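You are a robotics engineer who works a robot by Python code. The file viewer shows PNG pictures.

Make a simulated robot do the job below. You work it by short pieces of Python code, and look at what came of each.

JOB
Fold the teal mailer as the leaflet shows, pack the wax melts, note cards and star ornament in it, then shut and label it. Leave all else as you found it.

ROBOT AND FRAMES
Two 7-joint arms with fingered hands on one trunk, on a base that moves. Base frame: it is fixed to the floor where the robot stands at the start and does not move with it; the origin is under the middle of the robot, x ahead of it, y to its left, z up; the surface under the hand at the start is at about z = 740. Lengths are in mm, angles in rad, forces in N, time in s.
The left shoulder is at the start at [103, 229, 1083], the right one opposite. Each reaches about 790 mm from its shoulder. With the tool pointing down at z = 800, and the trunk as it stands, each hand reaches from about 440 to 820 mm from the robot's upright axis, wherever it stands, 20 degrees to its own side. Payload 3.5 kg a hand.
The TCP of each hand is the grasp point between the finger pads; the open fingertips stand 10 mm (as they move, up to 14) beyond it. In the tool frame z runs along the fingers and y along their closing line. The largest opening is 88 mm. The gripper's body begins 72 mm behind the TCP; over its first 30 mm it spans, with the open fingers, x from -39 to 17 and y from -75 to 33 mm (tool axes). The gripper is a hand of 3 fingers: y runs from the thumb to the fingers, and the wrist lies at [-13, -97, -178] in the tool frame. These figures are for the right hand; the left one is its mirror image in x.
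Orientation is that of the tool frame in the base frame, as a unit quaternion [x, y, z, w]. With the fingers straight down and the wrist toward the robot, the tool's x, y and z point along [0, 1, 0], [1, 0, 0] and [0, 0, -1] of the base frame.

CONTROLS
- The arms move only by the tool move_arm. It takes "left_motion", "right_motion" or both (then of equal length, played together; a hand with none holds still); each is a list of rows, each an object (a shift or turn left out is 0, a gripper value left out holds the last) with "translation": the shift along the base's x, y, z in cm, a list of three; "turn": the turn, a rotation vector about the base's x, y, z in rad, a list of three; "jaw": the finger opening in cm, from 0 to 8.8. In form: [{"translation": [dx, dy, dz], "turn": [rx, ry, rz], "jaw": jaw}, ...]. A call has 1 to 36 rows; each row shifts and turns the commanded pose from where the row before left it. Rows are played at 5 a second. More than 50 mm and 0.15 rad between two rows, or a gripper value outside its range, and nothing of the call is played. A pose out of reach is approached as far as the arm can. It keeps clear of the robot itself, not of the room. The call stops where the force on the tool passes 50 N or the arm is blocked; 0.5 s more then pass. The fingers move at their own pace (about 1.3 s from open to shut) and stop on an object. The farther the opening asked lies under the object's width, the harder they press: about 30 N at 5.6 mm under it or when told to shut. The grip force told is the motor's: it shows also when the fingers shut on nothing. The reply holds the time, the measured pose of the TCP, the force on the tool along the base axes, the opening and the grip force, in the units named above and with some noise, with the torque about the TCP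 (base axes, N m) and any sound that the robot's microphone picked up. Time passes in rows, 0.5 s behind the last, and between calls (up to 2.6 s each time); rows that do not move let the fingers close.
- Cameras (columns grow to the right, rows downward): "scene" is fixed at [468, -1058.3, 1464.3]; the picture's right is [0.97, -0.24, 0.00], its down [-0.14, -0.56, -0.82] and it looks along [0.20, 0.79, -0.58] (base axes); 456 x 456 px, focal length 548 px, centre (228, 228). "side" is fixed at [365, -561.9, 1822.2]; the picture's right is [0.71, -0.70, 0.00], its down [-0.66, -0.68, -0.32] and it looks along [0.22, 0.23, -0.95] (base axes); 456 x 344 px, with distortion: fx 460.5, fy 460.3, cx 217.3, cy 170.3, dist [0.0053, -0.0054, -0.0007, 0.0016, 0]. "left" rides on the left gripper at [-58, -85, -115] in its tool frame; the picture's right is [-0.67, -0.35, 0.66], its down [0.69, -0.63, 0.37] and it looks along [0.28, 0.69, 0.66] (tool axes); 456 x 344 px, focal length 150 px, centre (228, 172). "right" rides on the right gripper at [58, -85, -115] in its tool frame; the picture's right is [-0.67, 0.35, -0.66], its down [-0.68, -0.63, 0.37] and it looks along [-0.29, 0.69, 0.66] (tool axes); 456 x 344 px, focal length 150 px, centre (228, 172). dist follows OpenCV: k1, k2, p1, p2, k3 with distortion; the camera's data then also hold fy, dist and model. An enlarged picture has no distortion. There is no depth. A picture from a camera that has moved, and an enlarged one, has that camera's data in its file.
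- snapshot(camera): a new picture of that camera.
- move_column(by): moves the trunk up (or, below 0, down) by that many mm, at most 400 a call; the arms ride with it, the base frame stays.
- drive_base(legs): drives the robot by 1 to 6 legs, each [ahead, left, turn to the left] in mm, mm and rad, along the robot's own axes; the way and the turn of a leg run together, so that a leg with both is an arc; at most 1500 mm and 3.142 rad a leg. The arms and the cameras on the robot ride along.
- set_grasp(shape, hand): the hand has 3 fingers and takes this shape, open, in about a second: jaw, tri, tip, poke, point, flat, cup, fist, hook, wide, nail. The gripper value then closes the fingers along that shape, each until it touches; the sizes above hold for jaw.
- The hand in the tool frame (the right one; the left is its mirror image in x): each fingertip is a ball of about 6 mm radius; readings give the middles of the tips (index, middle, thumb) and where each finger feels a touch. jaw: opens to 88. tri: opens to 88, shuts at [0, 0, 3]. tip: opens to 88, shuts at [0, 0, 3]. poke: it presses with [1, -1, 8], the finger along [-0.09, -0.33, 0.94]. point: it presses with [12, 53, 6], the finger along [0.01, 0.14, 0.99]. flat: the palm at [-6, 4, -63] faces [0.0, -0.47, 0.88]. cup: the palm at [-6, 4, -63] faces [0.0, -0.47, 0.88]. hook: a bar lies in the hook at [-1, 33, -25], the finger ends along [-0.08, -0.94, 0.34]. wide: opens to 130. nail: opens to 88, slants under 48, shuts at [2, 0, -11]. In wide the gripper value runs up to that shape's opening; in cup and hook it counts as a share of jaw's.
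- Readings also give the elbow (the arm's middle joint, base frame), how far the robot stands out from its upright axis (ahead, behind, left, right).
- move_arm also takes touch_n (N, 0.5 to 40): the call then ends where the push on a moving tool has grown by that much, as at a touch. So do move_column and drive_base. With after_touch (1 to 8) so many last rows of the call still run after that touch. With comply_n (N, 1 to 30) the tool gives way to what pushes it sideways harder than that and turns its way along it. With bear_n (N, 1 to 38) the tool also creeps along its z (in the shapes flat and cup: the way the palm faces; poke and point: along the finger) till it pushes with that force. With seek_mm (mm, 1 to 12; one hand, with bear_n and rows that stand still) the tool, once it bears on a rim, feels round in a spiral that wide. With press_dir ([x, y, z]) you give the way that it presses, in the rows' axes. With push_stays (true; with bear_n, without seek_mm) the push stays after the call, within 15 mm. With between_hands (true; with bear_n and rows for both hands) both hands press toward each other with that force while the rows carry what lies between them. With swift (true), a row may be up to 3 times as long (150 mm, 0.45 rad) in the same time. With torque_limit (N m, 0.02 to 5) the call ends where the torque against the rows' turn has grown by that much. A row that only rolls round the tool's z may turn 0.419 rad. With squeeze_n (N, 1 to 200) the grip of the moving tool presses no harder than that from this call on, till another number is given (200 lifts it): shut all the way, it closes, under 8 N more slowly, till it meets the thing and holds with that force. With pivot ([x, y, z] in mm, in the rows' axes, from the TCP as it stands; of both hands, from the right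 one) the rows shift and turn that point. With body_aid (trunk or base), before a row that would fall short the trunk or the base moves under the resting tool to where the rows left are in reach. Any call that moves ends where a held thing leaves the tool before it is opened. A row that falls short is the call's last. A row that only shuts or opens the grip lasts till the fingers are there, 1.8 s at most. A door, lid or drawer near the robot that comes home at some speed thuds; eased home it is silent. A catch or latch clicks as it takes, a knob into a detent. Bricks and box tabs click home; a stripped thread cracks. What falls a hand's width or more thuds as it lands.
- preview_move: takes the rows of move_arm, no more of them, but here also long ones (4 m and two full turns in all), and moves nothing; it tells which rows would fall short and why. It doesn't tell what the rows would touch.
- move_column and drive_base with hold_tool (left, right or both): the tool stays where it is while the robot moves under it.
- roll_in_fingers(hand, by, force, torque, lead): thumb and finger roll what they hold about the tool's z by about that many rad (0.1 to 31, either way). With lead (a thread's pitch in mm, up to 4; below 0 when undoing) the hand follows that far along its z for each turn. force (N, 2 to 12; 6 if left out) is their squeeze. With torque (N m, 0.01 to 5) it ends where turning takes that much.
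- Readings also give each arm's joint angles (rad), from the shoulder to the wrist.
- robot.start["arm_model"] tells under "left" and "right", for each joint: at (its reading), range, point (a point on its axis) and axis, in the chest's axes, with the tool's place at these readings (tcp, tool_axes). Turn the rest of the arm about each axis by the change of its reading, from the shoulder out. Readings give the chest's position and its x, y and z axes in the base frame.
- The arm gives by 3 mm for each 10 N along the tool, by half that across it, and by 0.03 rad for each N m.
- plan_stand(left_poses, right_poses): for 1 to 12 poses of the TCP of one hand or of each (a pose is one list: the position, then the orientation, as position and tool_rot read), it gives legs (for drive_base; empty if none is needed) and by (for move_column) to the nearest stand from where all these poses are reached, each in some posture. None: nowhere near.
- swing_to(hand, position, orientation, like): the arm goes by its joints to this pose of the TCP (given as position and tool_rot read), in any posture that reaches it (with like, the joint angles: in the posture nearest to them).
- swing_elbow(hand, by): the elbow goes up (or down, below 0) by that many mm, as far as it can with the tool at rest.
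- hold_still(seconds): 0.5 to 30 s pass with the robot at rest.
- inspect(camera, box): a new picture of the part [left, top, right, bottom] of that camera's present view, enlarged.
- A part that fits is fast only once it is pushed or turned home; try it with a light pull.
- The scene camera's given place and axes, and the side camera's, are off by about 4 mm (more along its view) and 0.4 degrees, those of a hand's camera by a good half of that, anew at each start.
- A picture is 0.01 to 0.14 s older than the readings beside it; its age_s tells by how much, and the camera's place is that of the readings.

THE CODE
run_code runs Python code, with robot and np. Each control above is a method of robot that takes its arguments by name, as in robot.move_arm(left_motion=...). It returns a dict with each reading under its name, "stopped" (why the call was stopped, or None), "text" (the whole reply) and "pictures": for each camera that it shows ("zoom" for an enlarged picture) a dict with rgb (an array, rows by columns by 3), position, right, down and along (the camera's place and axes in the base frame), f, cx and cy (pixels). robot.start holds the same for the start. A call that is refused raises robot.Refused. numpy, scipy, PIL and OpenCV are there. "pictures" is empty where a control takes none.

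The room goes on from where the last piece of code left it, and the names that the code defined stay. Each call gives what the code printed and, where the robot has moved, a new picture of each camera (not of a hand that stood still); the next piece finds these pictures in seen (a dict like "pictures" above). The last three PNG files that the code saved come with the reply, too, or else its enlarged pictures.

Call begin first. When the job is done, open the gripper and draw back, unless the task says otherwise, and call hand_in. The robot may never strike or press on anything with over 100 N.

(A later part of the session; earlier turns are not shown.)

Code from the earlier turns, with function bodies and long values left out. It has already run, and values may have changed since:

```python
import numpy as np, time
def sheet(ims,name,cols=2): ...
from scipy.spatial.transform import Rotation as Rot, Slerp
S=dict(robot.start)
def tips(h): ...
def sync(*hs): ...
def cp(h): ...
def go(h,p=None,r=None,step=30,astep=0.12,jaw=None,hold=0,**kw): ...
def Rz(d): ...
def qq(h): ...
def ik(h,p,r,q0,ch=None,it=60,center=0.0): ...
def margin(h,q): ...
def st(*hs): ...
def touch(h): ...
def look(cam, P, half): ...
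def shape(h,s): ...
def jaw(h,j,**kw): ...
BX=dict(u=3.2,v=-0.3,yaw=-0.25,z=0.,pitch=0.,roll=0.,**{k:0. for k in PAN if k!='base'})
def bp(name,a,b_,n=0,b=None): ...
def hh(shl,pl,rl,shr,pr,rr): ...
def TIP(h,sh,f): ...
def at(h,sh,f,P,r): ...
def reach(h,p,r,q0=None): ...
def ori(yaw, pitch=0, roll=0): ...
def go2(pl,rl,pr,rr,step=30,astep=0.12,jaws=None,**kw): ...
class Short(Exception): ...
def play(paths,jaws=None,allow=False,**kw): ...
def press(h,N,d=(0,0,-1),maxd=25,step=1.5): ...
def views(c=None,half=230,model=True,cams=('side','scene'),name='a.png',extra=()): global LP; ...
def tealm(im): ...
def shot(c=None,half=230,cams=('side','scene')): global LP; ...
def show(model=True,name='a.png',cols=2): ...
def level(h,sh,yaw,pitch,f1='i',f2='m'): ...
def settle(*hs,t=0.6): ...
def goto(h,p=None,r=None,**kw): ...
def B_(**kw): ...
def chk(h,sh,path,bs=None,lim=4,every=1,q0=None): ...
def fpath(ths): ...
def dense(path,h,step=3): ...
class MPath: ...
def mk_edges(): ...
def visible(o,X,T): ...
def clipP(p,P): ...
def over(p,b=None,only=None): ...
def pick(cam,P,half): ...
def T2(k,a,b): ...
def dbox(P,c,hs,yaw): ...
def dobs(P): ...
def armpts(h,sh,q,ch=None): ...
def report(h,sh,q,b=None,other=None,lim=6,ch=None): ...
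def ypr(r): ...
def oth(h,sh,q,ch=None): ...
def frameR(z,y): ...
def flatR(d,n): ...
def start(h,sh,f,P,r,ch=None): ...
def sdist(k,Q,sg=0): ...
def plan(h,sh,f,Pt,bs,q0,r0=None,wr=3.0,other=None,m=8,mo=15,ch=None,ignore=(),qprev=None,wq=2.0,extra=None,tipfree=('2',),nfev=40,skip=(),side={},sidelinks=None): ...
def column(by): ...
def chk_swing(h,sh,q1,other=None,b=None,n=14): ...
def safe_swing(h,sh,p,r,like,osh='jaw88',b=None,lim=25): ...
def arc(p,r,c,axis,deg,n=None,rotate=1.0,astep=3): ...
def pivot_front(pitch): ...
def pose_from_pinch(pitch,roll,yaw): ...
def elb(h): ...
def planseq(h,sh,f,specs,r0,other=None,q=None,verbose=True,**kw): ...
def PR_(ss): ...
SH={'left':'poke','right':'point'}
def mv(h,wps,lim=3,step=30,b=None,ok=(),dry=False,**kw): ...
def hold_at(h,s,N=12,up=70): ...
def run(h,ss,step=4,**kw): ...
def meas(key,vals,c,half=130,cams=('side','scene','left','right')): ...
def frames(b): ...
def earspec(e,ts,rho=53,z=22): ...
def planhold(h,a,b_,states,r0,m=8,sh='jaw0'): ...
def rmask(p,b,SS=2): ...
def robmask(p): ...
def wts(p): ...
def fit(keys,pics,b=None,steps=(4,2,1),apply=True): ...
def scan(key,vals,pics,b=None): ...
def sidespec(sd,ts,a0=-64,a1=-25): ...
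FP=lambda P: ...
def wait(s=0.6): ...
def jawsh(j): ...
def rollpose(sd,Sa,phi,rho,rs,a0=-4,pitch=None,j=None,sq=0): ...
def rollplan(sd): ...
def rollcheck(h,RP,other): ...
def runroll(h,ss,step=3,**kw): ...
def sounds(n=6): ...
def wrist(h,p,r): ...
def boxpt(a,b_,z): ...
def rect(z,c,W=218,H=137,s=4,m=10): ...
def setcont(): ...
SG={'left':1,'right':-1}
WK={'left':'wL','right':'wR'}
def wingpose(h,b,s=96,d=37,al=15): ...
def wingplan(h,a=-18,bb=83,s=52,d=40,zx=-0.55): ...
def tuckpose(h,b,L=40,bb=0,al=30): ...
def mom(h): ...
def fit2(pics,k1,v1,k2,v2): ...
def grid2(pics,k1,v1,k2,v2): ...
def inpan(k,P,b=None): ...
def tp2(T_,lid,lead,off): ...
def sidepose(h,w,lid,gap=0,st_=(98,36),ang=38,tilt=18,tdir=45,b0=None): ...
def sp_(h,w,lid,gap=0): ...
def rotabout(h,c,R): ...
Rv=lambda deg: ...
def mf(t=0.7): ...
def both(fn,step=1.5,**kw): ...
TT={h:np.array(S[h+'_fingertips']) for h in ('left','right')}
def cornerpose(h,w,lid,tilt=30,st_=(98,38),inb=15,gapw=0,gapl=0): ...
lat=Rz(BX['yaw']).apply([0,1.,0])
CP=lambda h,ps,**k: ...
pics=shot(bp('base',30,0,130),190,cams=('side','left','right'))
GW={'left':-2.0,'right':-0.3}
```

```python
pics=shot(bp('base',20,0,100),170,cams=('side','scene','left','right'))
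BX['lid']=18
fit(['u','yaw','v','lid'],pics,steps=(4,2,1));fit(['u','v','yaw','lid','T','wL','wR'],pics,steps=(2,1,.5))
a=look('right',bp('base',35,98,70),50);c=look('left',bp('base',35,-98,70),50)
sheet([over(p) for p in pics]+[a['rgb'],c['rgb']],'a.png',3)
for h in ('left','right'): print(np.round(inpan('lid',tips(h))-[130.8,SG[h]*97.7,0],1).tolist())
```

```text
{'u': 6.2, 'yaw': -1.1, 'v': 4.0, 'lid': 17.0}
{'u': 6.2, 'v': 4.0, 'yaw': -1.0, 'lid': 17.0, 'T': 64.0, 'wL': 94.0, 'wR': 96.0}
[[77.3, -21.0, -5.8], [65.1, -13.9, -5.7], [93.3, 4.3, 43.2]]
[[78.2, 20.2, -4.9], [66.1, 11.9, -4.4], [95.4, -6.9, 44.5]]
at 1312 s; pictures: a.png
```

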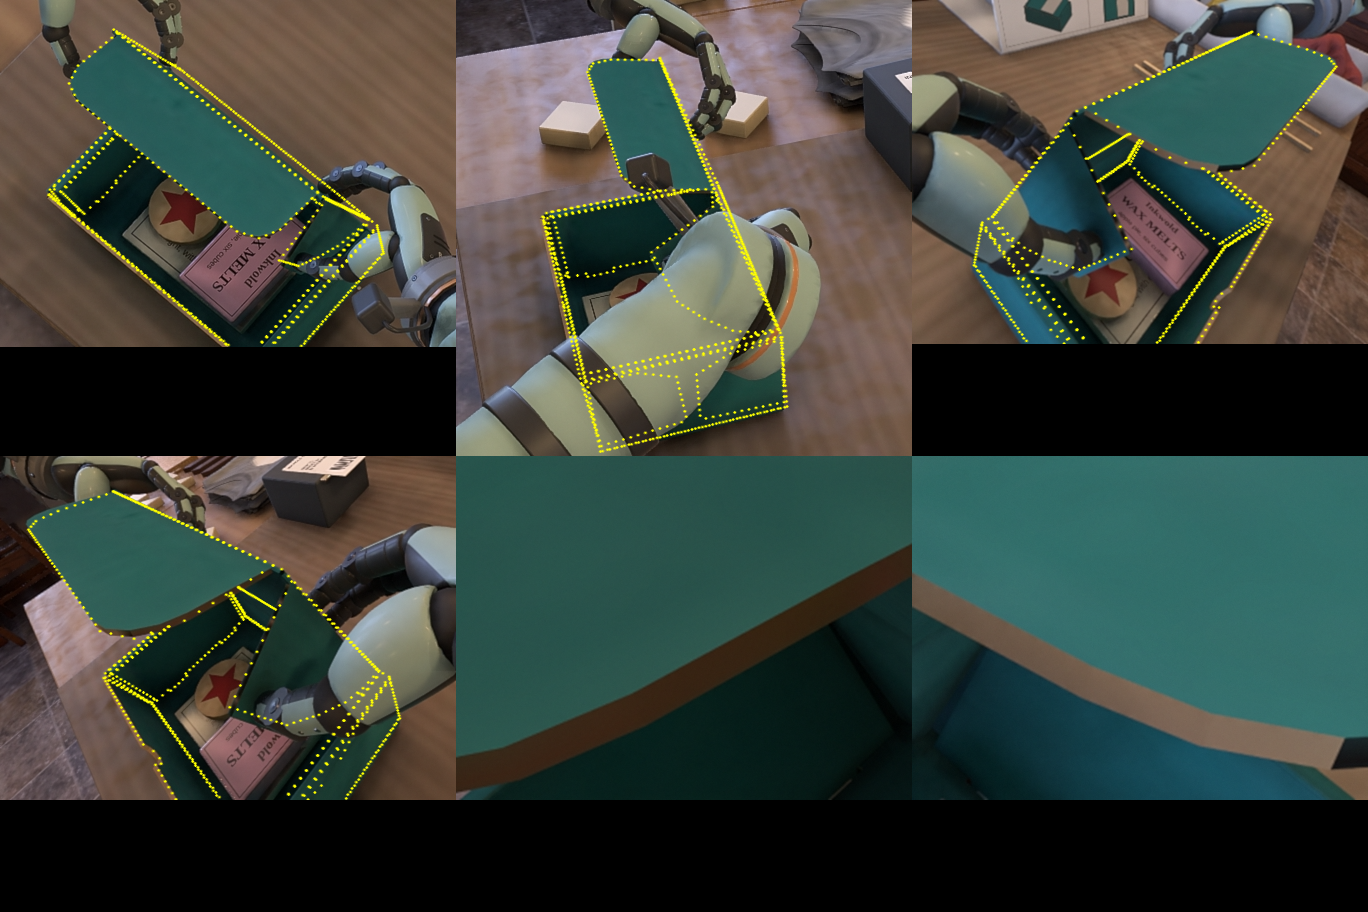

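```python
lat=Rz(BX['yaw']).apply([0,1.,0])
RF={h:CP(h,62)[1] for h in ('left','right')}
def CQ(h,ps,phi,s_t=95,out=None):
    sg=SG[h];r=Rv(phi-62)*RF[h];R,t=frames(B_(lid=ps))['lid'];tl=r.apply(TT[h])@R
    o=np.array([130.8+s_t-tl[2,0],sg*(97.7+(OUT[h] if out is None else out))-tl[2,1],-6.5-max(tl[0,2],tl[1,2])])
    return R@o+t,r
OUT={'left':5.2,'right':6.0}
for ps,phi in ((17,22),(17,40),(17,55),(30,62),(45,62),(62,62)):
    for h in ('left','right'):
        p,r=CQ(h,ps,phi);b=B_(lid=ps);q,e=ik(h,p,r,qq(h),center=.3)
        print(ps,phi,h,round(q[5],2),report(h,SH[h],q,b,lim=8),np.round(inpan('lid',p+r.apply(TT[h]),b)-[130.8,SG[h]*97.7,0],1).tolist())
```

```text
17 22 left -1.39 {'lid': (-1.3, 'm2'), 'wL': (0.7, 't2')} [[79.2, -19.7, -6.5], [67.0, -12.7, -6.5], [95.0, 5.2, 42.8]]
17 22 right -1.35 {'lid': (-1.7, 'm2'), 'wR': (2.7, 't2')} [[78.8, 19.6, -7.3], [65.8, 11.8, -6.5], [95.0, -6.0, 43.2]]
17 40 left -1.2 {'lid': (-0.5, 'i2'), 'wL': (0.9, 't2')} [[95.2, -19.7, -6.5], [83.6, -12.7, -10.2], [95.0, 5.2, 45.3]]
17 40 right -1.15 {'lid': (-0.8, 'i2'), 'wR': (3.1, 't2')} [[95.2, 19.6, -6.5], [82.6, 11.8, -9.7], [95.0, -6.0, 46.6]]
17 55 left -1.05 {'lid': (-0.4, 'i2'), 'wL': (0.8, 't2')} [[108.6, -19.7, -6.5], [98.4, -12.7, -13.1], [95.0, 5.2, 43.5]]
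17 55 right -1.0 {'lid': (-0.4, 'i2'), 'wR': (3.0, 't2')} [[108.9, 19.6, -6.5], [97.6, 11.8, -12.9], [95.0, -6.0, 44.7]]
30 62 left -0.97 {'lid': (-0.4, 'i2'), 'wL': (0.8, 't2')} [[103.3, -19.7, -6.5], [92.5, -12.7, -12.0], [95.0, 5.2, 44.6]]
30 62 right -0.9 {'lid': (-0.5, 'i2'), 'wR': (3.1, 't2')} [[103.5, 19.6, -6.5], [91.5, 11.8, -11.7], [95.0, -6.0, 45.9]]
45 62 left -0.94 {'lid': (-0.5, 'i2'), 'wL': (0.9, 't2')} [[89.8, -19.7, -6.5], [77.9, -12.7, -9.0], [95.0, 5.2, 45.1]]
45 62 right -0.87 {'lid': (-0.9, 'i2'), 'wR': (3.1, 't2')} [[89.7, 19.6, -6.5], [76.7, 11.8, -8.4], [95.0, -6.0, 46.3]]
62 62 left -0.93 {'lid': (-1.2, 'm2'), 'wL': (0.5, 't2'), 'SL': (5.7, 't2'), 'PL': (4.6, 't2'), 'IL': (6.1, 't2')} [[75.0, -19.7, -7.6], [62.8, -12.7, -6.5], [95.0, 5.2, 40.2]]
62 62 right -0.86 {'lid': (-1.6, 'm2'), 'wR': (2.4, 't2'), 'SR': (6.5, 't2'), 'PR': (5.5, 't2'), 'IR': (7.2, 't2')} [[74.4, 19.6, -8.5], [61.6, 11.8, -6.5], [95.0, -6.0, 40.5]]
at 1312 s; pictures: none, as the robot has not moved
```

```python
def runB(seq,N=6):
    for ps,phi in seq:
        for k in range(3):
            r=both(lambda h:CQ(h,ps,phi),step=2,touch_n=N)
            if not r['stopped']: break
            if 'held thing' not in r['stopped']: return False
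    return True
ok=runB([(16,30),(16,42),(16,55),(21,60),(26,62),(31,62),(36,62)])
print(ok,mf());st()
pics=shot(bp('base',20,0,100),170,cams=('side','scene','left','right'))
BX['lid']=33
fit(['u','yaw','v','lid'],pics,steps=(4,2,1));fit(['u','v','yaw','lid','T','wL','wR'],pics,steps=(2,1,.5));show()
for h in ('left','right'): print(np.round(inpan('lid',tips(h))-[130.8,SG[h]*97.7,0],1).tolist())
```

```text
True {'left': array([0.88, 0.91, 0.34]), 'right': array([-0.  , -1.4 ,  0.99])}
L p [ 10.6  95.  135.6] err [ 1.1 -2.5 -0.9] F [1.1 1.5 0.8] gap 45.9 gf 0.0 q [ 0.45  0.35 -0.07  1.68  1.68 -1.13 -0.03] touch  [[-6.6, 23.6, 3.4], -, [-2.1, -28.3, 7.4]]
R p [  2.9 -91.1 137.3] err [-3.2 -0.6  1.2] F [-0.2 -0.5  0.8] gap 46.1 gf 0.1 q [ 0.43  0.4  -0.13  1.72  1.64 -1.06  0.06] touch  [[6.2, 24.3, 4.7], -, [3.7, -26.8, 7.0]]
{'u': -3.8, 'yaw': -1.8, 'v': 3.0, 'lid': 31.0}
{'u': -3.3, 'v': 2.5, 'yaw': -2.1, 'lid': 31.0, 'T': 63.0, 'wL': 93.5, 'wR': 96.0}
[[92.7, -20.8, -6.1], [82.0, -12.6, -10.5], [85.4, 4.1, 47.2]]
[[93.9, 21.2, -6.8], [83.3, 13.7, -10.4], [88.0, -5.5, 46.8]]
at 1323 s; pictures: scene, right, left, side, a.png
```

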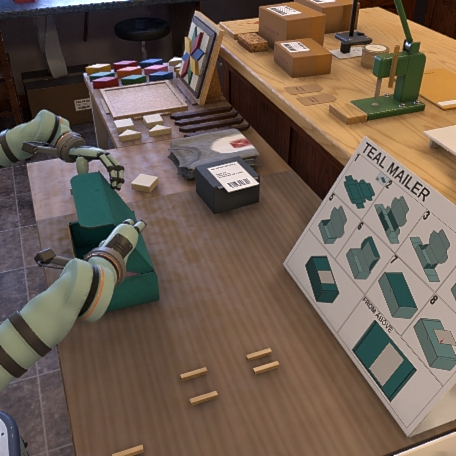

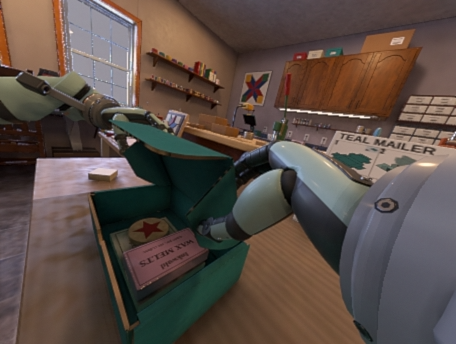

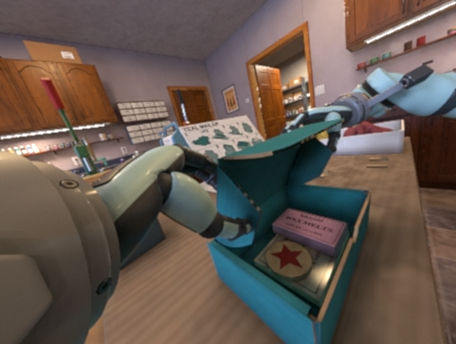

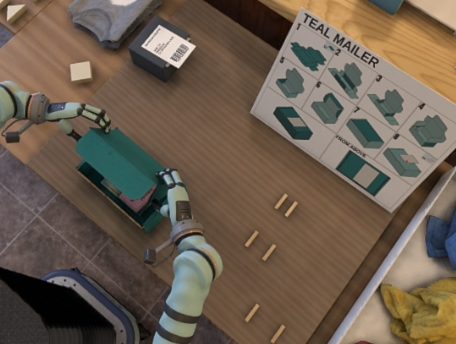

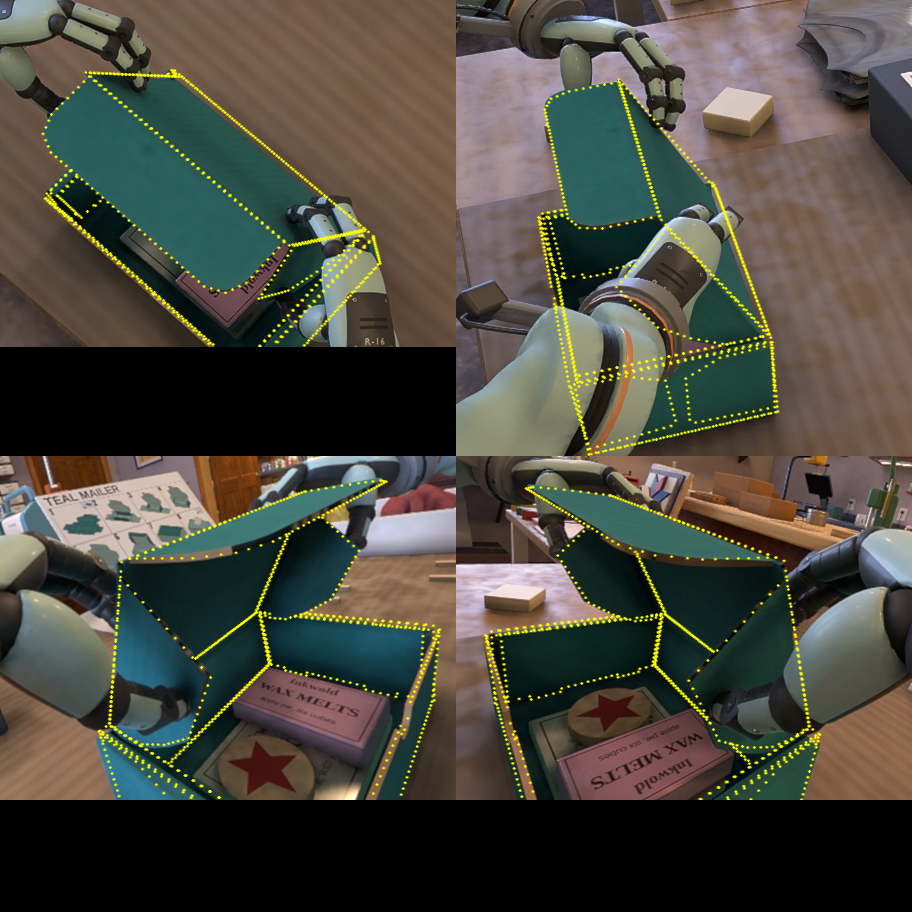

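```python
lat=Rz(BX['yaw']).apply([0,1.,0]);setcont()
RF={h:CP(h,62)[1] for h in ('left','right')};OUT={'left':6.0,'right':6.0}
ok=runB([(33,62),(38,63),(43,64),(48,65),(53,66),(58,67),(62,68)])
print(ok,mf());st()
pics=shot(bp('base',0,0,90),170,cams=('side','scene','left','right'))
BX['lid']=59
fit(['u','yaw','v','lid'],pics,steps=(4,2,1));fit(['u','v','yaw','lid','T','wL','wR'],pics,steps=(2,1,.5));show()
for h in ('left','right'): print(np.round(inpan('lid',tips(h))-[130.8,SG[h]*97.7,0],1).tolist())
```

```text
True {'left': array([ 0.5 , -0.04,  3.53]), 'right': array([-0.71, -1.13,  0.07])}
L p [-14.2  95.5  96.6] err [-0.8 -1.8  0.9] F [ 1.4 -0.5  3.3] gap 45.9 gf 0.1 q [ 0.34  0.27 -0.04  1.66  1.75 -1.13 -0.32] touch  [[-4.7, 25.3, 4.6], [8.9, 24.1, 5.2], [-3.0, -29.1, 7.3]]
R p [-23.4 -91.1  99. ] err [-3.5  0.3  3.5] F [ 0.3 -1.4 -0.2] gap 46.3 gf 0.1 q [ 0.28  0.31 -0.1   1.75  1.65 -0.99 -0.21] touch  [-, -, [4.1, -26.4, 6.4]]
{'u': -18.3, 'yaw': -3.6, 'v': 2.5, 'lid': 54.0}
{'u': -18.3, 'v': 2.5, 'yaw': -3.6, 'lid': 54.0, 'T': 61.5, 'wL': 94.0, 'wR': 105.5}
[[70.8, -20.1, -4.7], [58.5, -11.6, -5.6], [79.2, 4.3, 49.1]]
[[69.5, 21.2, -7.3], [58.3, 13.3, -8.3], [79.0, -5.6, 44.6]]
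at 1335 s; pictures: scene, right, left, side, a.png
```

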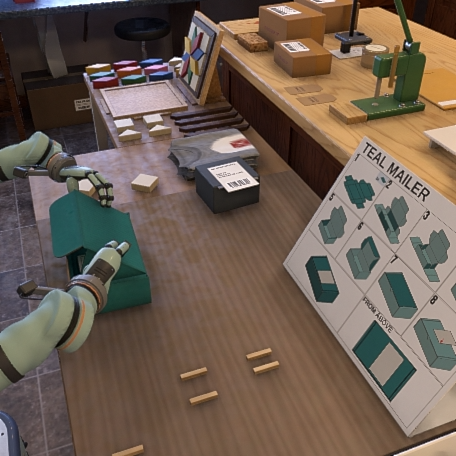

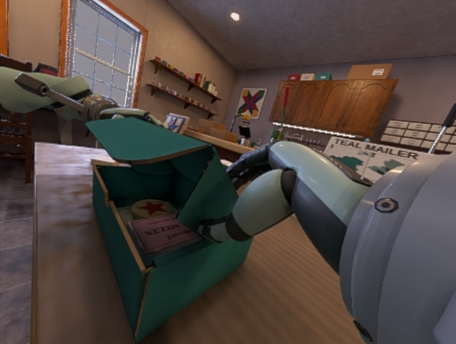

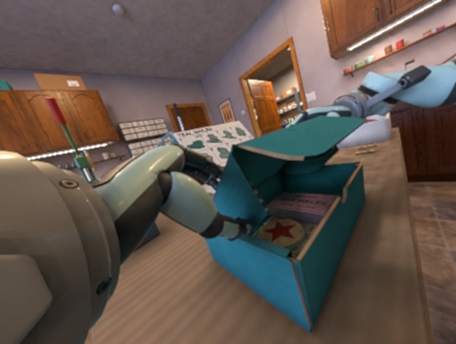

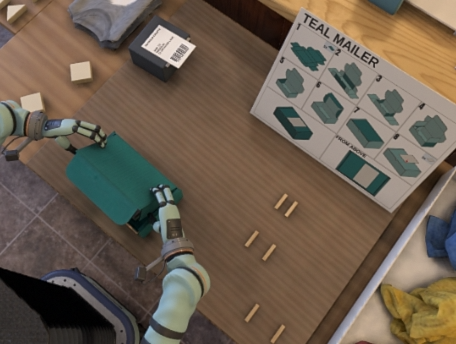

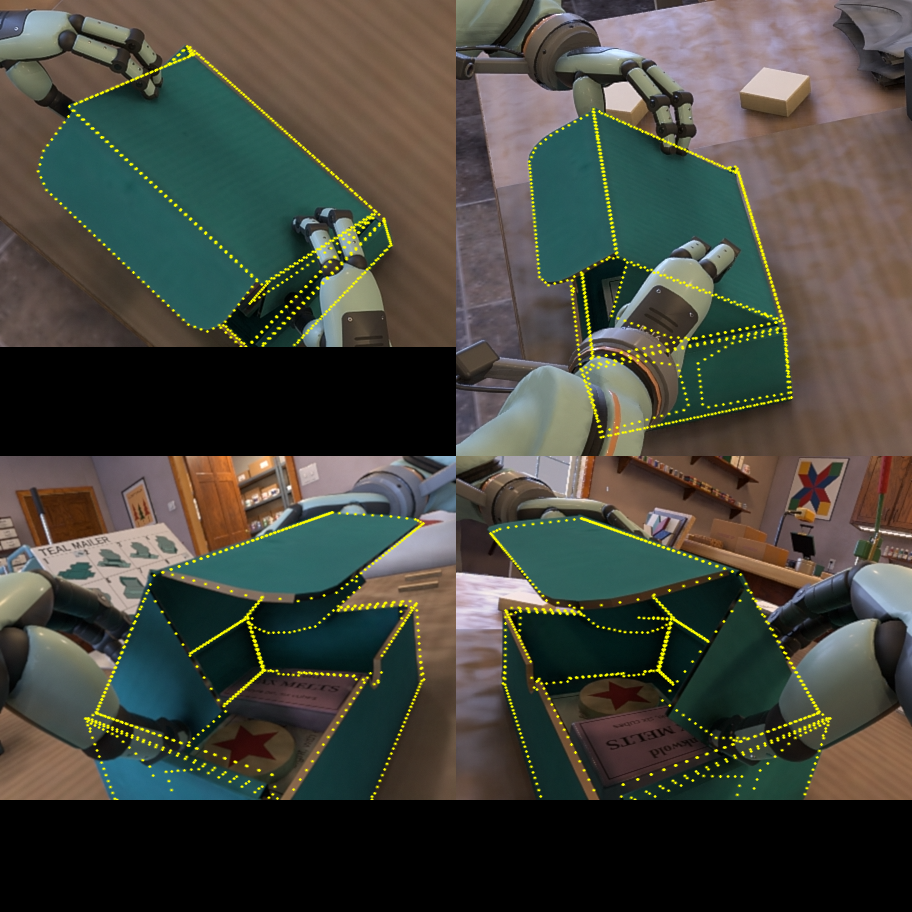

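```python
BX['wR']=92;BX['wL']=92;setcont();lat=Rz(BX['yaw']).apply([0,1.,0])
go('right',cp('right')-lat*12+[1,0,3],step=2,allow=True);go('right',cp('right')-lat*40+[0,0,25],step=6,allow=True)
mv('right',[(cp('right')+[-20,-20,70],ori(20,10,25))],lim=5)
jaw('right',42);wait(1);SH['right']=jawsh(42);TT['right']=np.array(S['right_fingertips']);print(TT['right'])
pics=shot(bp('base',0,0,90),170,cams=('side','scene','left','right'))
fit(['u','v','yaw','lid','T'],pics,steps=(2,1,.5));setcont();show()
def frontpose(T_,lid,L=40,gap=0,gl=0,roll=0,h='right'):
    b=B_(T=T_,lid=lid);R,t=frames(b)['lid'];es,eb,ed=R.T
    Tc=bp('T',262+L,0,-8.3-gap,b);Ft=TT[h][:2].mean(0);D=np.linalg.norm(Ft-TT[h][2])
    Tl=(Tc-t)@R;dn=-7.0-gl-Tl[2];ds=-np.sqrt(D*D-dn*dn);y=(ds*es+dn*ed)/D
    z=np.cross(eb,y);z*=np.sign(z@-es);r=frameR(z,y)*Rot.from_rotvec([0,np.radians(roll),0])
    return Tc-r.apply(TT[h][2]),r
q=qq('right')
for T_,ps in ((62,54),(75,58),(90,62),(102,64),(102,73)):
    p,r=frontpose(T_,ps);b=B_(T=T_,lid=ps);q,e=ik('right',p,r,q,center=.3)
    print(T_,ps,np.round(p),ypr(r),np.round(q,2),report('right',SH['right'],q,b,oth('left',SH['left'],qq('left')),lim=8),np.round(inpan('lid',p+r.apply(TT['right']),b)-[130.8,0,0],1).tolist())
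```

```text
[[  4.9  27.2   3.8]
 [ -9.3  27.2   3. ]
 [ -0.2 -28.    1.5]]
{'u': -18.8, 'v': 2.0, 'yaw': -3.2, 'lid': 56.0, 'T': 61.5}
62 54 [-66.   5. 143.] [-3.  7.  0.] [ 0.88  0.26 -0.86  2.    0.97 -2.43  2.08] {'lid': (-2.2, 'i2'), 'T': (0.4, 't2')} [[117.0, 5.1, -5.3], [117.6, -9.1, -5.9], [157.9, 0.0, 31.8]]
75 58 [-69.   5. 130.] [-3. 19.  0.] [ 0.78  0.27 -0.97  2.04  0.55 -2.24  1.97] {'lid': (-2.2, 'i2'), 'T': (0.4, 't2')} [[115.0, 5.1, -5.6], [115.7, -9.1, -6.0], [150.2, 0.0, 37.0]]
90 62 [-68.   5. 117.] [-3. 30.  0.] [ 0.7   0.28 -1.08  2.02  0.17 -2.06  1.92] {'lid': (-2.1, 'i2'), 'T': (0.3, 't2')} [[110.3, 5.1, -5.8], [111.0, -9.1, -6.2], [140.2, 0.0, 40.7]]
102 64 [-63.   5. 108.] [-3. 34.  0.] [ 0.66  0.28 -1.1   1.98  0.01 -1.95  1.9 ] {'lid': (-2.1, 'i2'), 'T': (0.3, 't2')} [[103.6, 5.1, -5.9], [104.3, -9.1, -6.2], [131.7, 0.0, 41.7]]
102 73 [-68.   5.  90.] [-3. 43.  0.] [ 0.6   0.29 -1.18  1.9  -0.28 -1.83  1.96] {'F': (5.0, 't2'), 'lid': (-2.1, 'i2'), 'T': (0.3, 't2')} [[103.6, 5.1, -5.9], [104.3, -9.1, -6.2], [131.7, 0.0, 41.7]]
at 1342 s; pictures: scene, right, left, side, a.png
```

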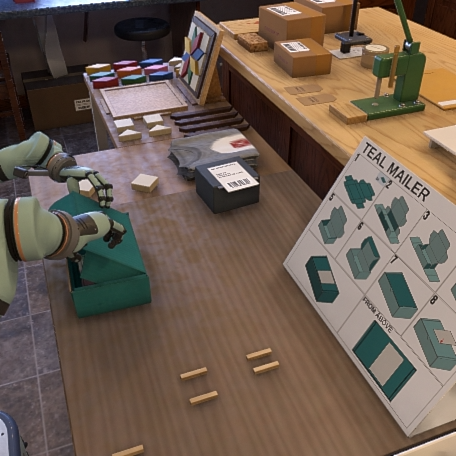

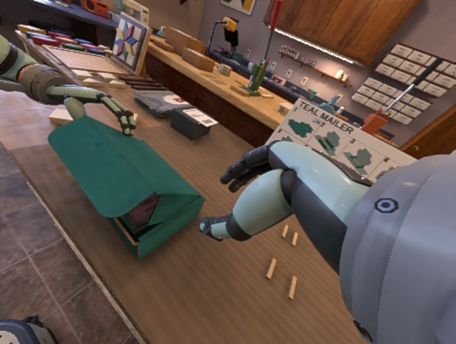

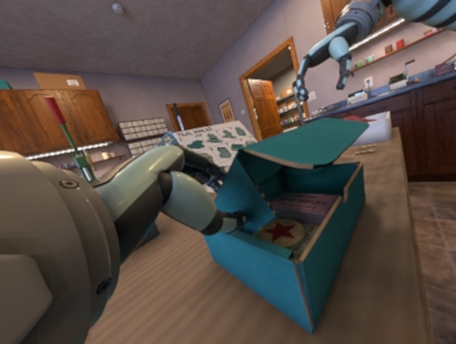

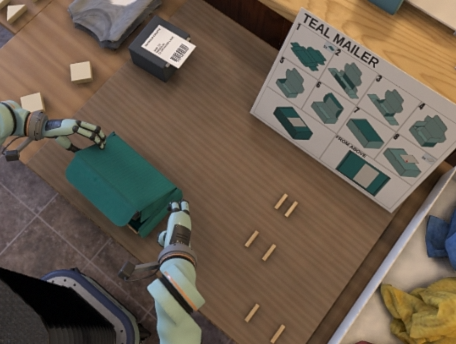

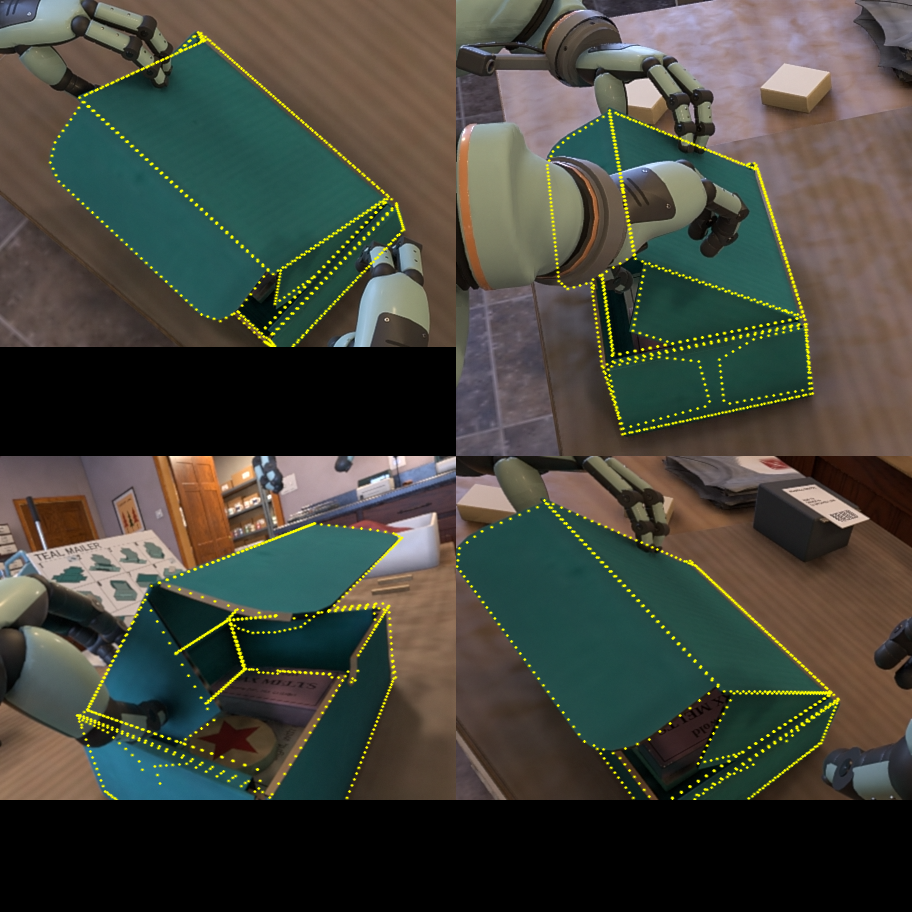

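```python
BX['wL']=97
p,r=frontpose(62,56,gap=4,gl=1.5)
mv('right',[(p+[-10,-40,70],ori(5,7,5)),(p+[-4,0,35],r),p+[-1,0,8]],lim=4,step=15)
goto('right',p+[-1,0,8],r)
res=go('right',*frontpose(62,59,gap=4,gl=1.5),step=1.5,touch_n=4,allow=True)
print(mf());st()
pics=shot(bp('base',-20,0,90),150,cams=('side','scene','left','right'))
fit(['u','v','yaw','lid','T'],pics,steps=(2,1,.5));show();print(np.round(inpan('lid',tips('right'))-[130.8,0,0],1).tolist())
```

```text
{'left': array([0.33, 0.92, 0.04]), 'right': array([ 0.55, -0.3 ,  1.39])}
L p [-13.5  96.1  95.6] err [-0.1 -1.1 -0.1] F [0.4 0.4 0.1] gap 39.1 gf 0.1 q [ 0.33  0.27 -0.04  1.66  1.75 -1.13 -0.32] touch  [-, -, [-2.2, -24.7, 6.8]]
R p [-73.9   6.  137. ] err [-0.   0.7  0.7] F [ 0.7 -0.5  1.8] gap 41.9 gf 0.1 q [ 0.99  0.36 -1.06  2.06  1.   -2.41  2.29] touch  [[6.2, 23.1, 6.8], [-11.3, 25.2, 8.0], -]
{'u': -18.8, 'v': 2.5, 'yaw': -2.8, 'lid': 59.5, 'T': 61.0}
[[121.4, 5.9, -9.1], [121.2, -8.7, -9.1], [161.9, 0.8, 28.1]]
at 1350 s; pictures: scene, right, left, side, a.png
```

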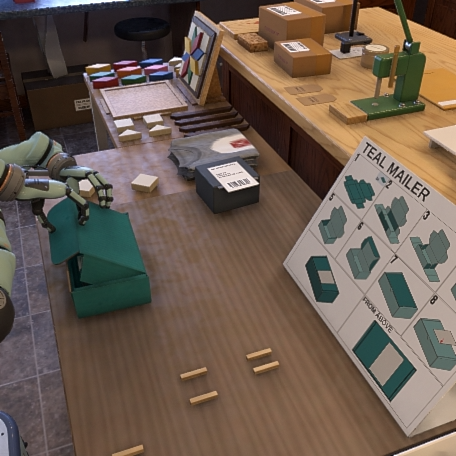

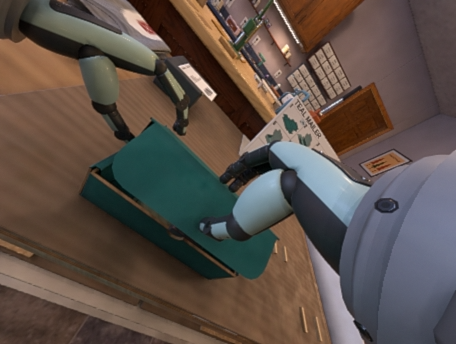

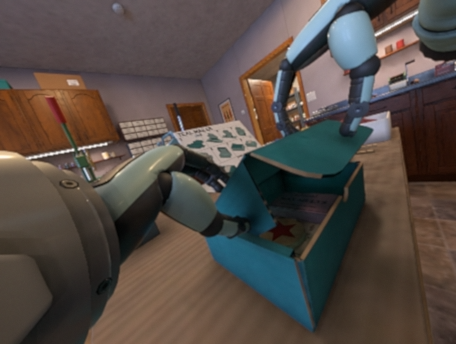

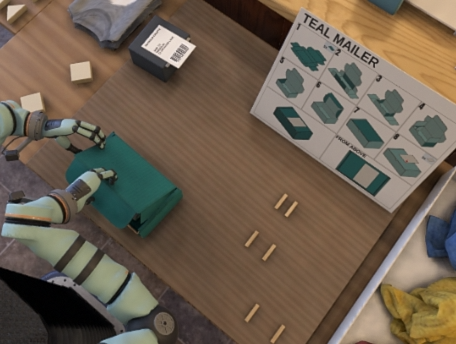

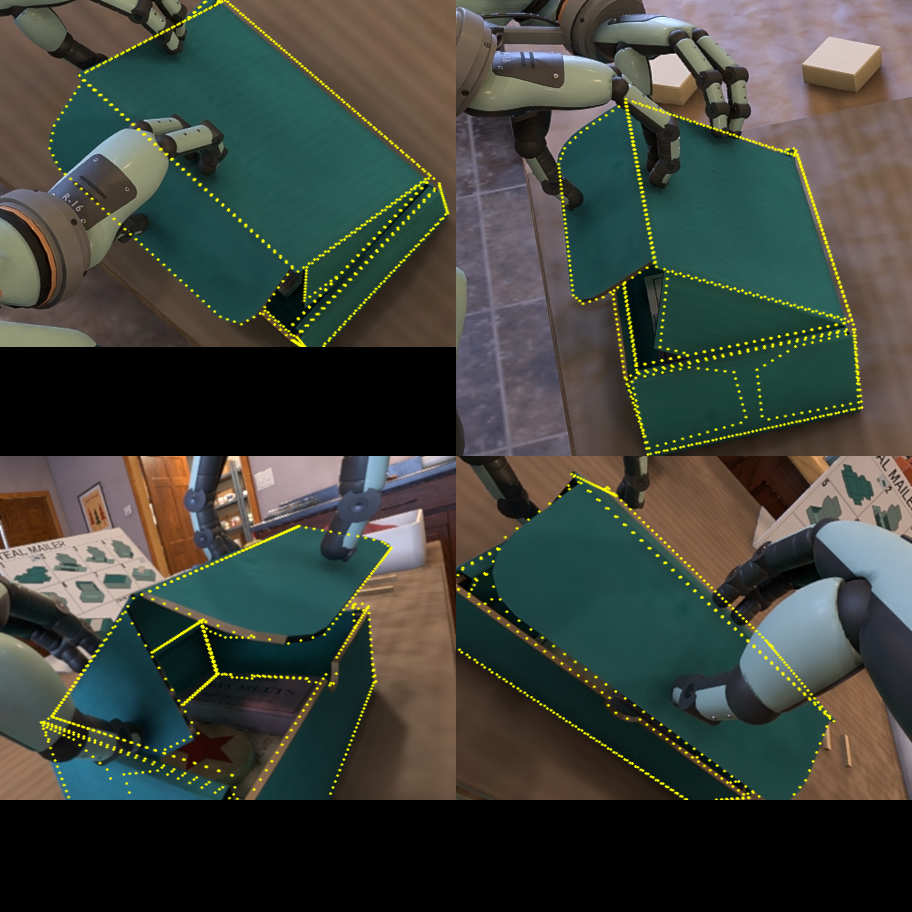

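```python
lat=Rz(BX['yaw']).apply([0,1.,0])
go('left',cp('left')+lat*14+[1,0,4],step=2,allow=True);go('left',cp('left')+lat*45+[0,0,25],step=6,allow=True)
BX['wL']=92
mv('left',[(cp('left')+[60,10,30],ori(-40,-10,-30))],lim=5)
jaw('left',0,squeeze_n=25);SH['left']='jaw0'
OO=oth('right',SH['right'],qq('right'))
r0=ori(-85,5,-18);P=bp('B',66.7+36,0,-(1.3+6+1))
q,_=ik('left',at('left','jaw0','i',P,r0),r0,qq('left'),center=.3)
BK=plan('left','jaw0','i',P,[BX,B_(lid=92)],q,r0,m=8,wr=10,other=OO,mo=20)
print(np.round(P),np.round(BK['p']),ypr(BK['r']),np.round(BK['q'],2),report('left','jaw0',BK['q'],None,OO,lim=20))
fw=Rz(BX['yaw']).apply([1.,0,0])
mv('left',[(BK['p']+fw*30+[0,110,70],BK['r']),BK['p']+fw*20+[0,0,30],BK['p']+fw*10],lim=5,step=20)
goto('left',BK['p']+fw*8,BK['r']);st();print(tips('left'))
pics=shot(bp('base',0,0,70),160,cams=('side','scene','left','right'))
fit(['u','v','yaw','lid','T'],pics,steps=(2,1,.5));show();print(np.round(inpan('B',tips('left')),1))
```

```text
>> stopped in row 1 (left hand): the held thing left the tool; the commanded pose is now the measured one
[58. -1. 38.] [62.  5. 40.] [-78.   2. -10.] [ 1.15  0.06 -0.14  0.6   1.42 -1.6  -0.59] {'B': (1.7, 'i2'), 'lid': (2.2, 't1')}
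L p [71.2  4.4 40.7] err [ 0.9 -0.1  1.1] F [ 0.3  0.4 -0.3] gap 0.1 gf 24.2 q [ 1.21  0.15 -0.46  0.54  1.71 -1.48 -0.63] touch None
R p [-74.1   6.3 137.7] err [-0.2  1.   1.4] F [1.8 0.4 1.6] gap 41.2 gf 0.1 q [ 0.98  0.36 -1.05  2.06  1.   -2.41  2.3 ] touch  [[4.8, 23.0, 6.5], [-10.3, 25.4, 8.8], -]
[[65.9   4.66 39.87]
 [80.36  5.7  36.69]
 [73.55  2.49 41.04]]
{'u': -19.8, 'v': 2.5, 'yaw': -2.8, 'lid': 59.5, 'T': 63.0}
[[105.2   6.3 -16.8]
 [102.5   8.  -31.3]
 [106.6   4.5 -24.5]]
at 1363 s; pictures: scene, left, side, a.png
```

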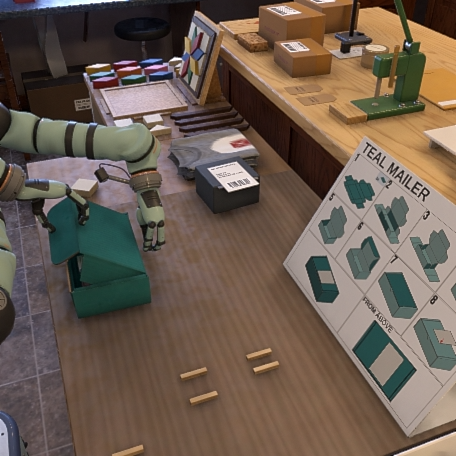

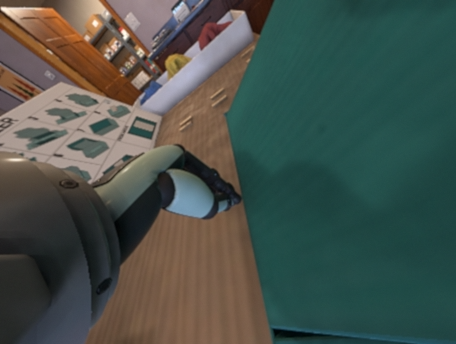

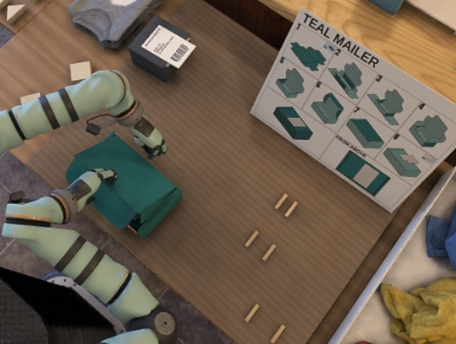

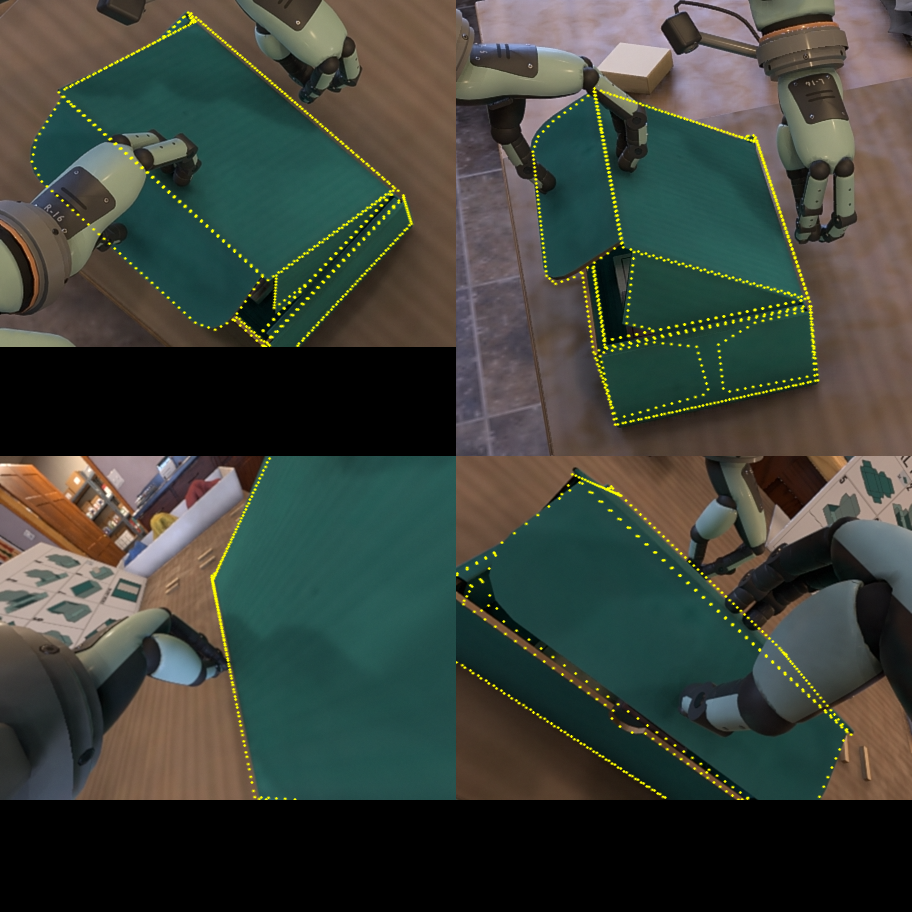

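```python
go('left',cp('left')-fw*8.5,step=1.5,touch_n=3)
def runF(seq,N=7,**k):
    for T_,ps in seq:
        for it in range(3):
            r=go('right',*frontpose(T_,ps,gl=1.8,**k),step=1.5,astep=0.04,touch_n=N)
            if not r['stopped']: break
            if 'held thing' not in r['stopped']: return False
    return True
ok=runF([(64,59.5),(72,60),(80,60.5),(88,61),(95,62),(101,63)])
print(ok,mf());st()
pics=shot(bp('base',-40,0,80),110,cams=('side','scene','right'));BX['T']=100;BX['lid']=63
fit(['u','v','yaw','lid','T'],pics,steps=(2,1,.5));sheet([over(p) for p in pics]+[pics[1]['rgb']],'a.png',2)
print(np.round(inpan('T',tips('right')[2])-[262,0,0],1),np.round(inpan('lid',tips('right'))-[130.8,0,0],1).tolist())
```

```text
True {'left': array([ 0.85, -0.04,  0.5 ]), 'right': array([-2.6 , -0.25,  1.34])}
L p [62.9  5.8 40. ] err [1.1 0.9 0.4] F [0.4 0.3 0.3] gap 0.1 gf 24.9 q [ 1.16  0.17 -0.47  0.65  1.7  -1.49 -0.57] touch None
R p [-66.2   5.  113.1] err [-1.2  0.1  0.7] F [-1.5 -0.9  1. ] gap 41.6 gf 0.0 q [ 1.    0.4  -1.43  2.    0.41 -2.3   2.46] touch  [-, -, [-1.1, -27.3, 8.2]]
{'u': -15.8, 'v': 2.5, 'yaw': -2.8, 'lid': 65.0, 'T': 91.0}
[38.6 -0.3 -6.4] [[113.5, 5.3, -9.9], [111.9, -8.7, -9.8], [137.6, -0.3, 39.4]]
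at 1372 s; pictures: scene, right, left, side, a.png
```

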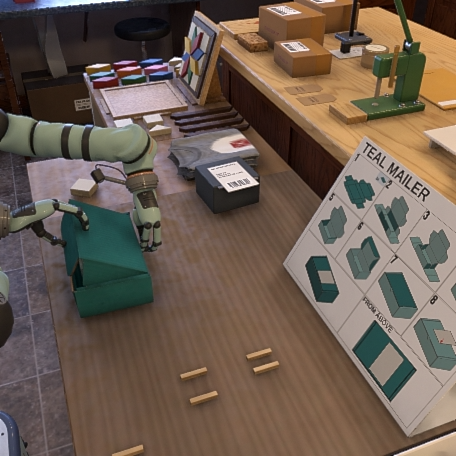

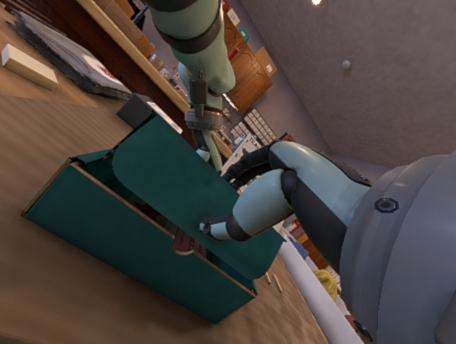

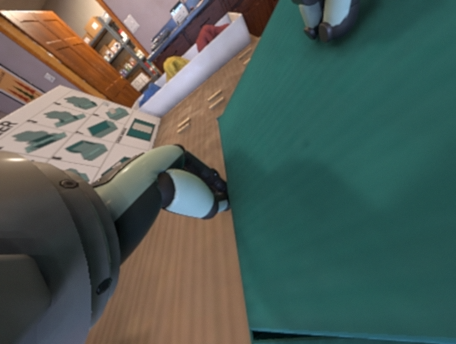

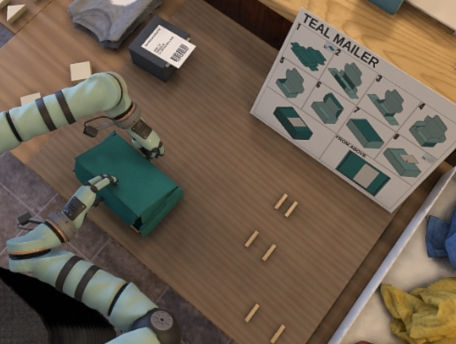

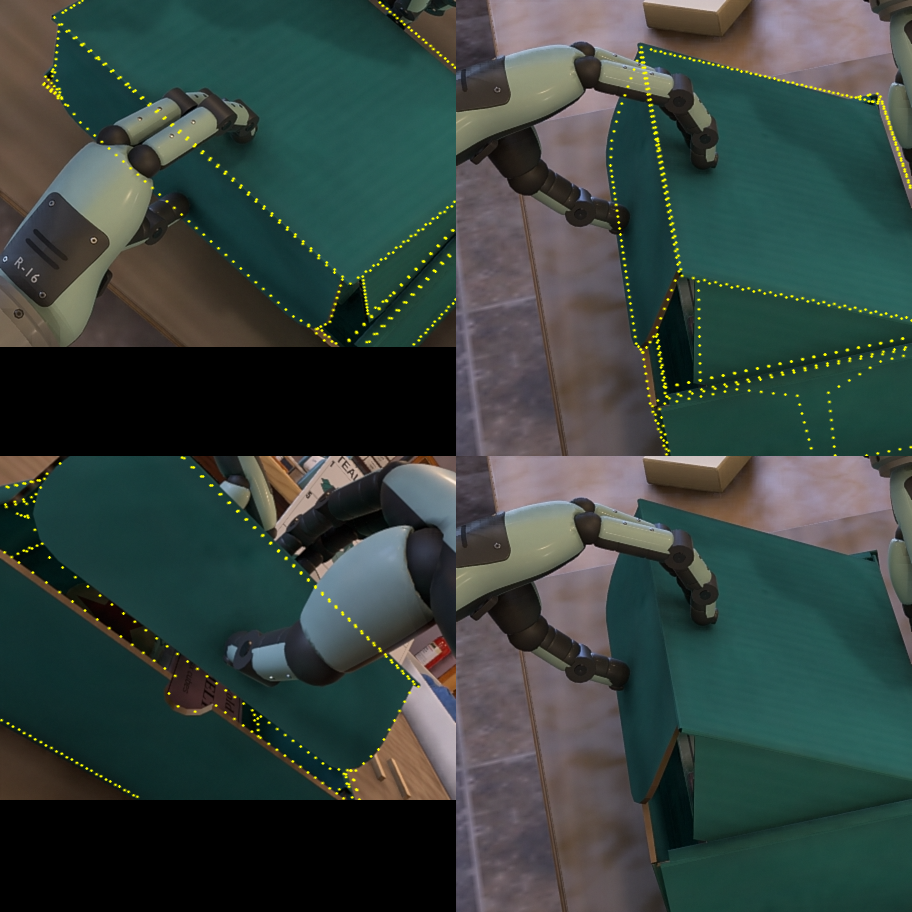

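```python
ok=runF([(95,63.5),(99,63),(103,63)],L=39)
print(ok,mf());st()
pics=shot(bp('base',-40,0,80),110,cams=('side','scene','right'));BX['T']=101;BX['lid']=63
fit(['u','v','yaw','lid','T'],pics,steps=(2,1,.5));z=look('scene',bp('base',-60,-95,70),35);sheet([over(p) for p in pics]+[z['rgb']],'a.png',2)
print(np.round(inpan('T',tips('right')[2])-[262,0,0],1),np.round(inpan('lid',tips('right'))-[130.8,0,0],1).tolist())
print('tip in base',np.round(inpan('base',bp('T',317.5,0,-1.3)),1),'wall top inner',np.round(inpan('base',bp('F',-130.3,0,1.3)),1))
```

```text
True {'left': array([ 2.05, -0.25,  0.06]), 'right': array([-3.18,  0.43,  1.32])}
L p [63.  6. 40.] err [1.2 1.1 0.4] F [2.4 0.  0. ] gap 0.1 gf 25.4 q [ 1.16  0.17 -0.47  0.65  1.7  -1.49 -0.57] touch None
R p [-62.    5.3 112.4] err [-3.2  0.5  0.6] F [-2.5  1.3  0.9] gap 41.2 gf 0.0 q [ 1.03  0.41 -1.41  2.    0.47 -2.27  2.45] touch  [-, -, [0.5, -24.8, 6.7]]
{'u': -15.8, 'v': 2.5, 'yaw': -2.0, 'lid': 63.0, 'T': 97.5}
[40.7  1.6 -6.6] [[108.9, 6.0, -6.8], [107.4, -8.0, -6.6], [133.1, 1.6, 42.0]]
tip in base [-68.   -0.   77.5] wall top inner [-70.5   0.   64.2]
at 1376 s; pictures: scene, right, side, a.png
```

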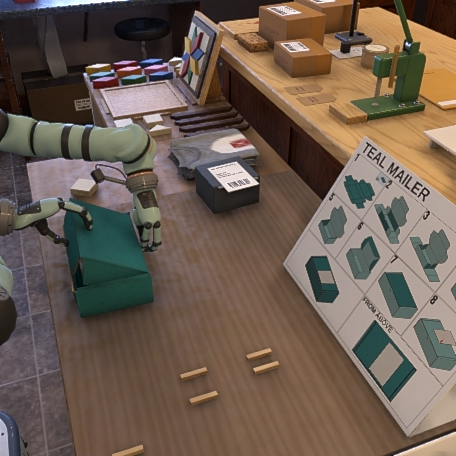

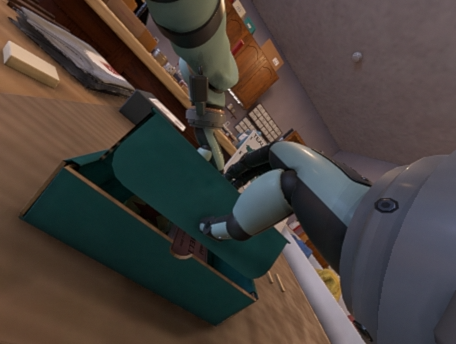

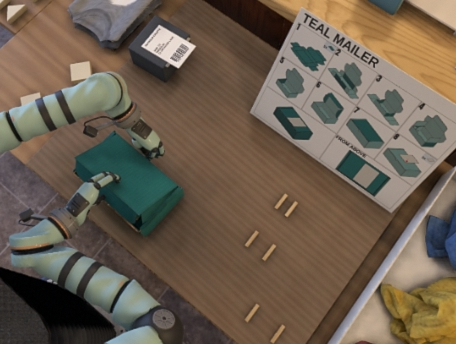

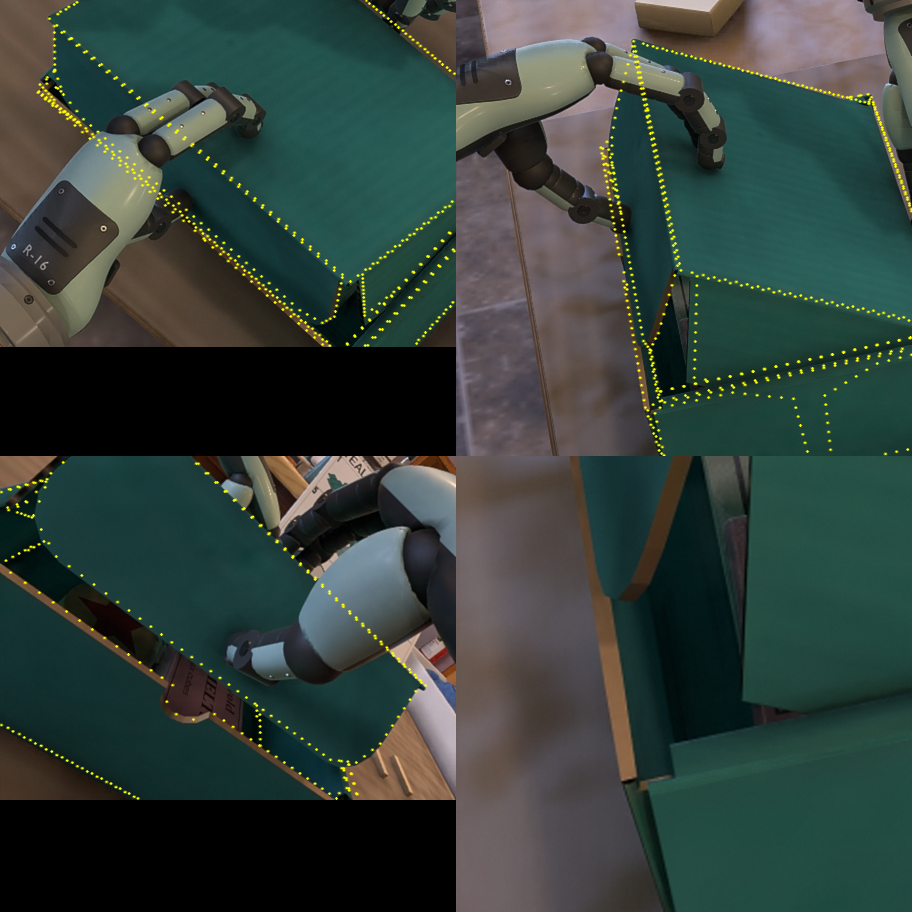

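```python
lat=Rz(BX['yaw']).apply([0,1.,0]);fw=Rz(BX['yaw']).apply([1.,0,0])
Hh=bp('lid',130.8,0,0.7)
go('right',cp('right')+frames(BX)['T'][0][:,2]*2.2,step=1,touch_n=5)
for k in range(5):
    r=go('right',*rotabout('right',Hh,Rv(2.0)),step=1.2,astep=0.03,touch_n=3.5)
    f=mf(0.5);print(k,np.round(f['right'],1),np.round(f['left'],1),touch('right'))
    if r['stopped'] and 'held thing' not in r['stopped']: break
pics=shot(bp('base',-40,0,80),110,cams=('side','scene','right'));BX['T']=100;BX['lid']=72
fit(['u','v','yaw','lid','T'],pics,steps=(2,1,.5));z=look('scene',bp('base',-60,-95,70),35);sheet([p['rgb'] for p in pics]+[z['rgb']],'a.png',2)
print('tip in base',np.round(inpan('base',bp('T',317.5,0,-1.3)),1))
```

```text
0 [-1.9 -0.4  2.3] [ 1.6 -0.6  0.5]  [-, -, [-0.1, -24.6, 7.2]]
1 [-2.3  0.1  1.4] [ 1.7 -0.2 -0.1]  [-, -, [-0.4, -25.3, 6.9]]
2 [-2.5  0.6  1.9] [ 2.  -0.4 -0.1]  [-, -, [0.1, -24.8, 7.0]]
3 [-2.1  0.5  1.8] [ 1.8 -0.3 -0. ]  [[4.4, 21.5, 4.7], -, [-0.5, -23.8, 6.2]]
4 [-2.3 -0.4  2. ] [ 1.7 -0.3 -0.3]  [[5.7, 21.8, 6.3], -, [0.5, -24.9, 6.4]]
{'u': -16.3, 'v': 3.0, 'yaw': -0.9, 'lid': 72.5, 'T': 97.0}
tip in base [-68.7   0.   54.8]
at 1385 s; pictures: scene, right, side, a.png
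```

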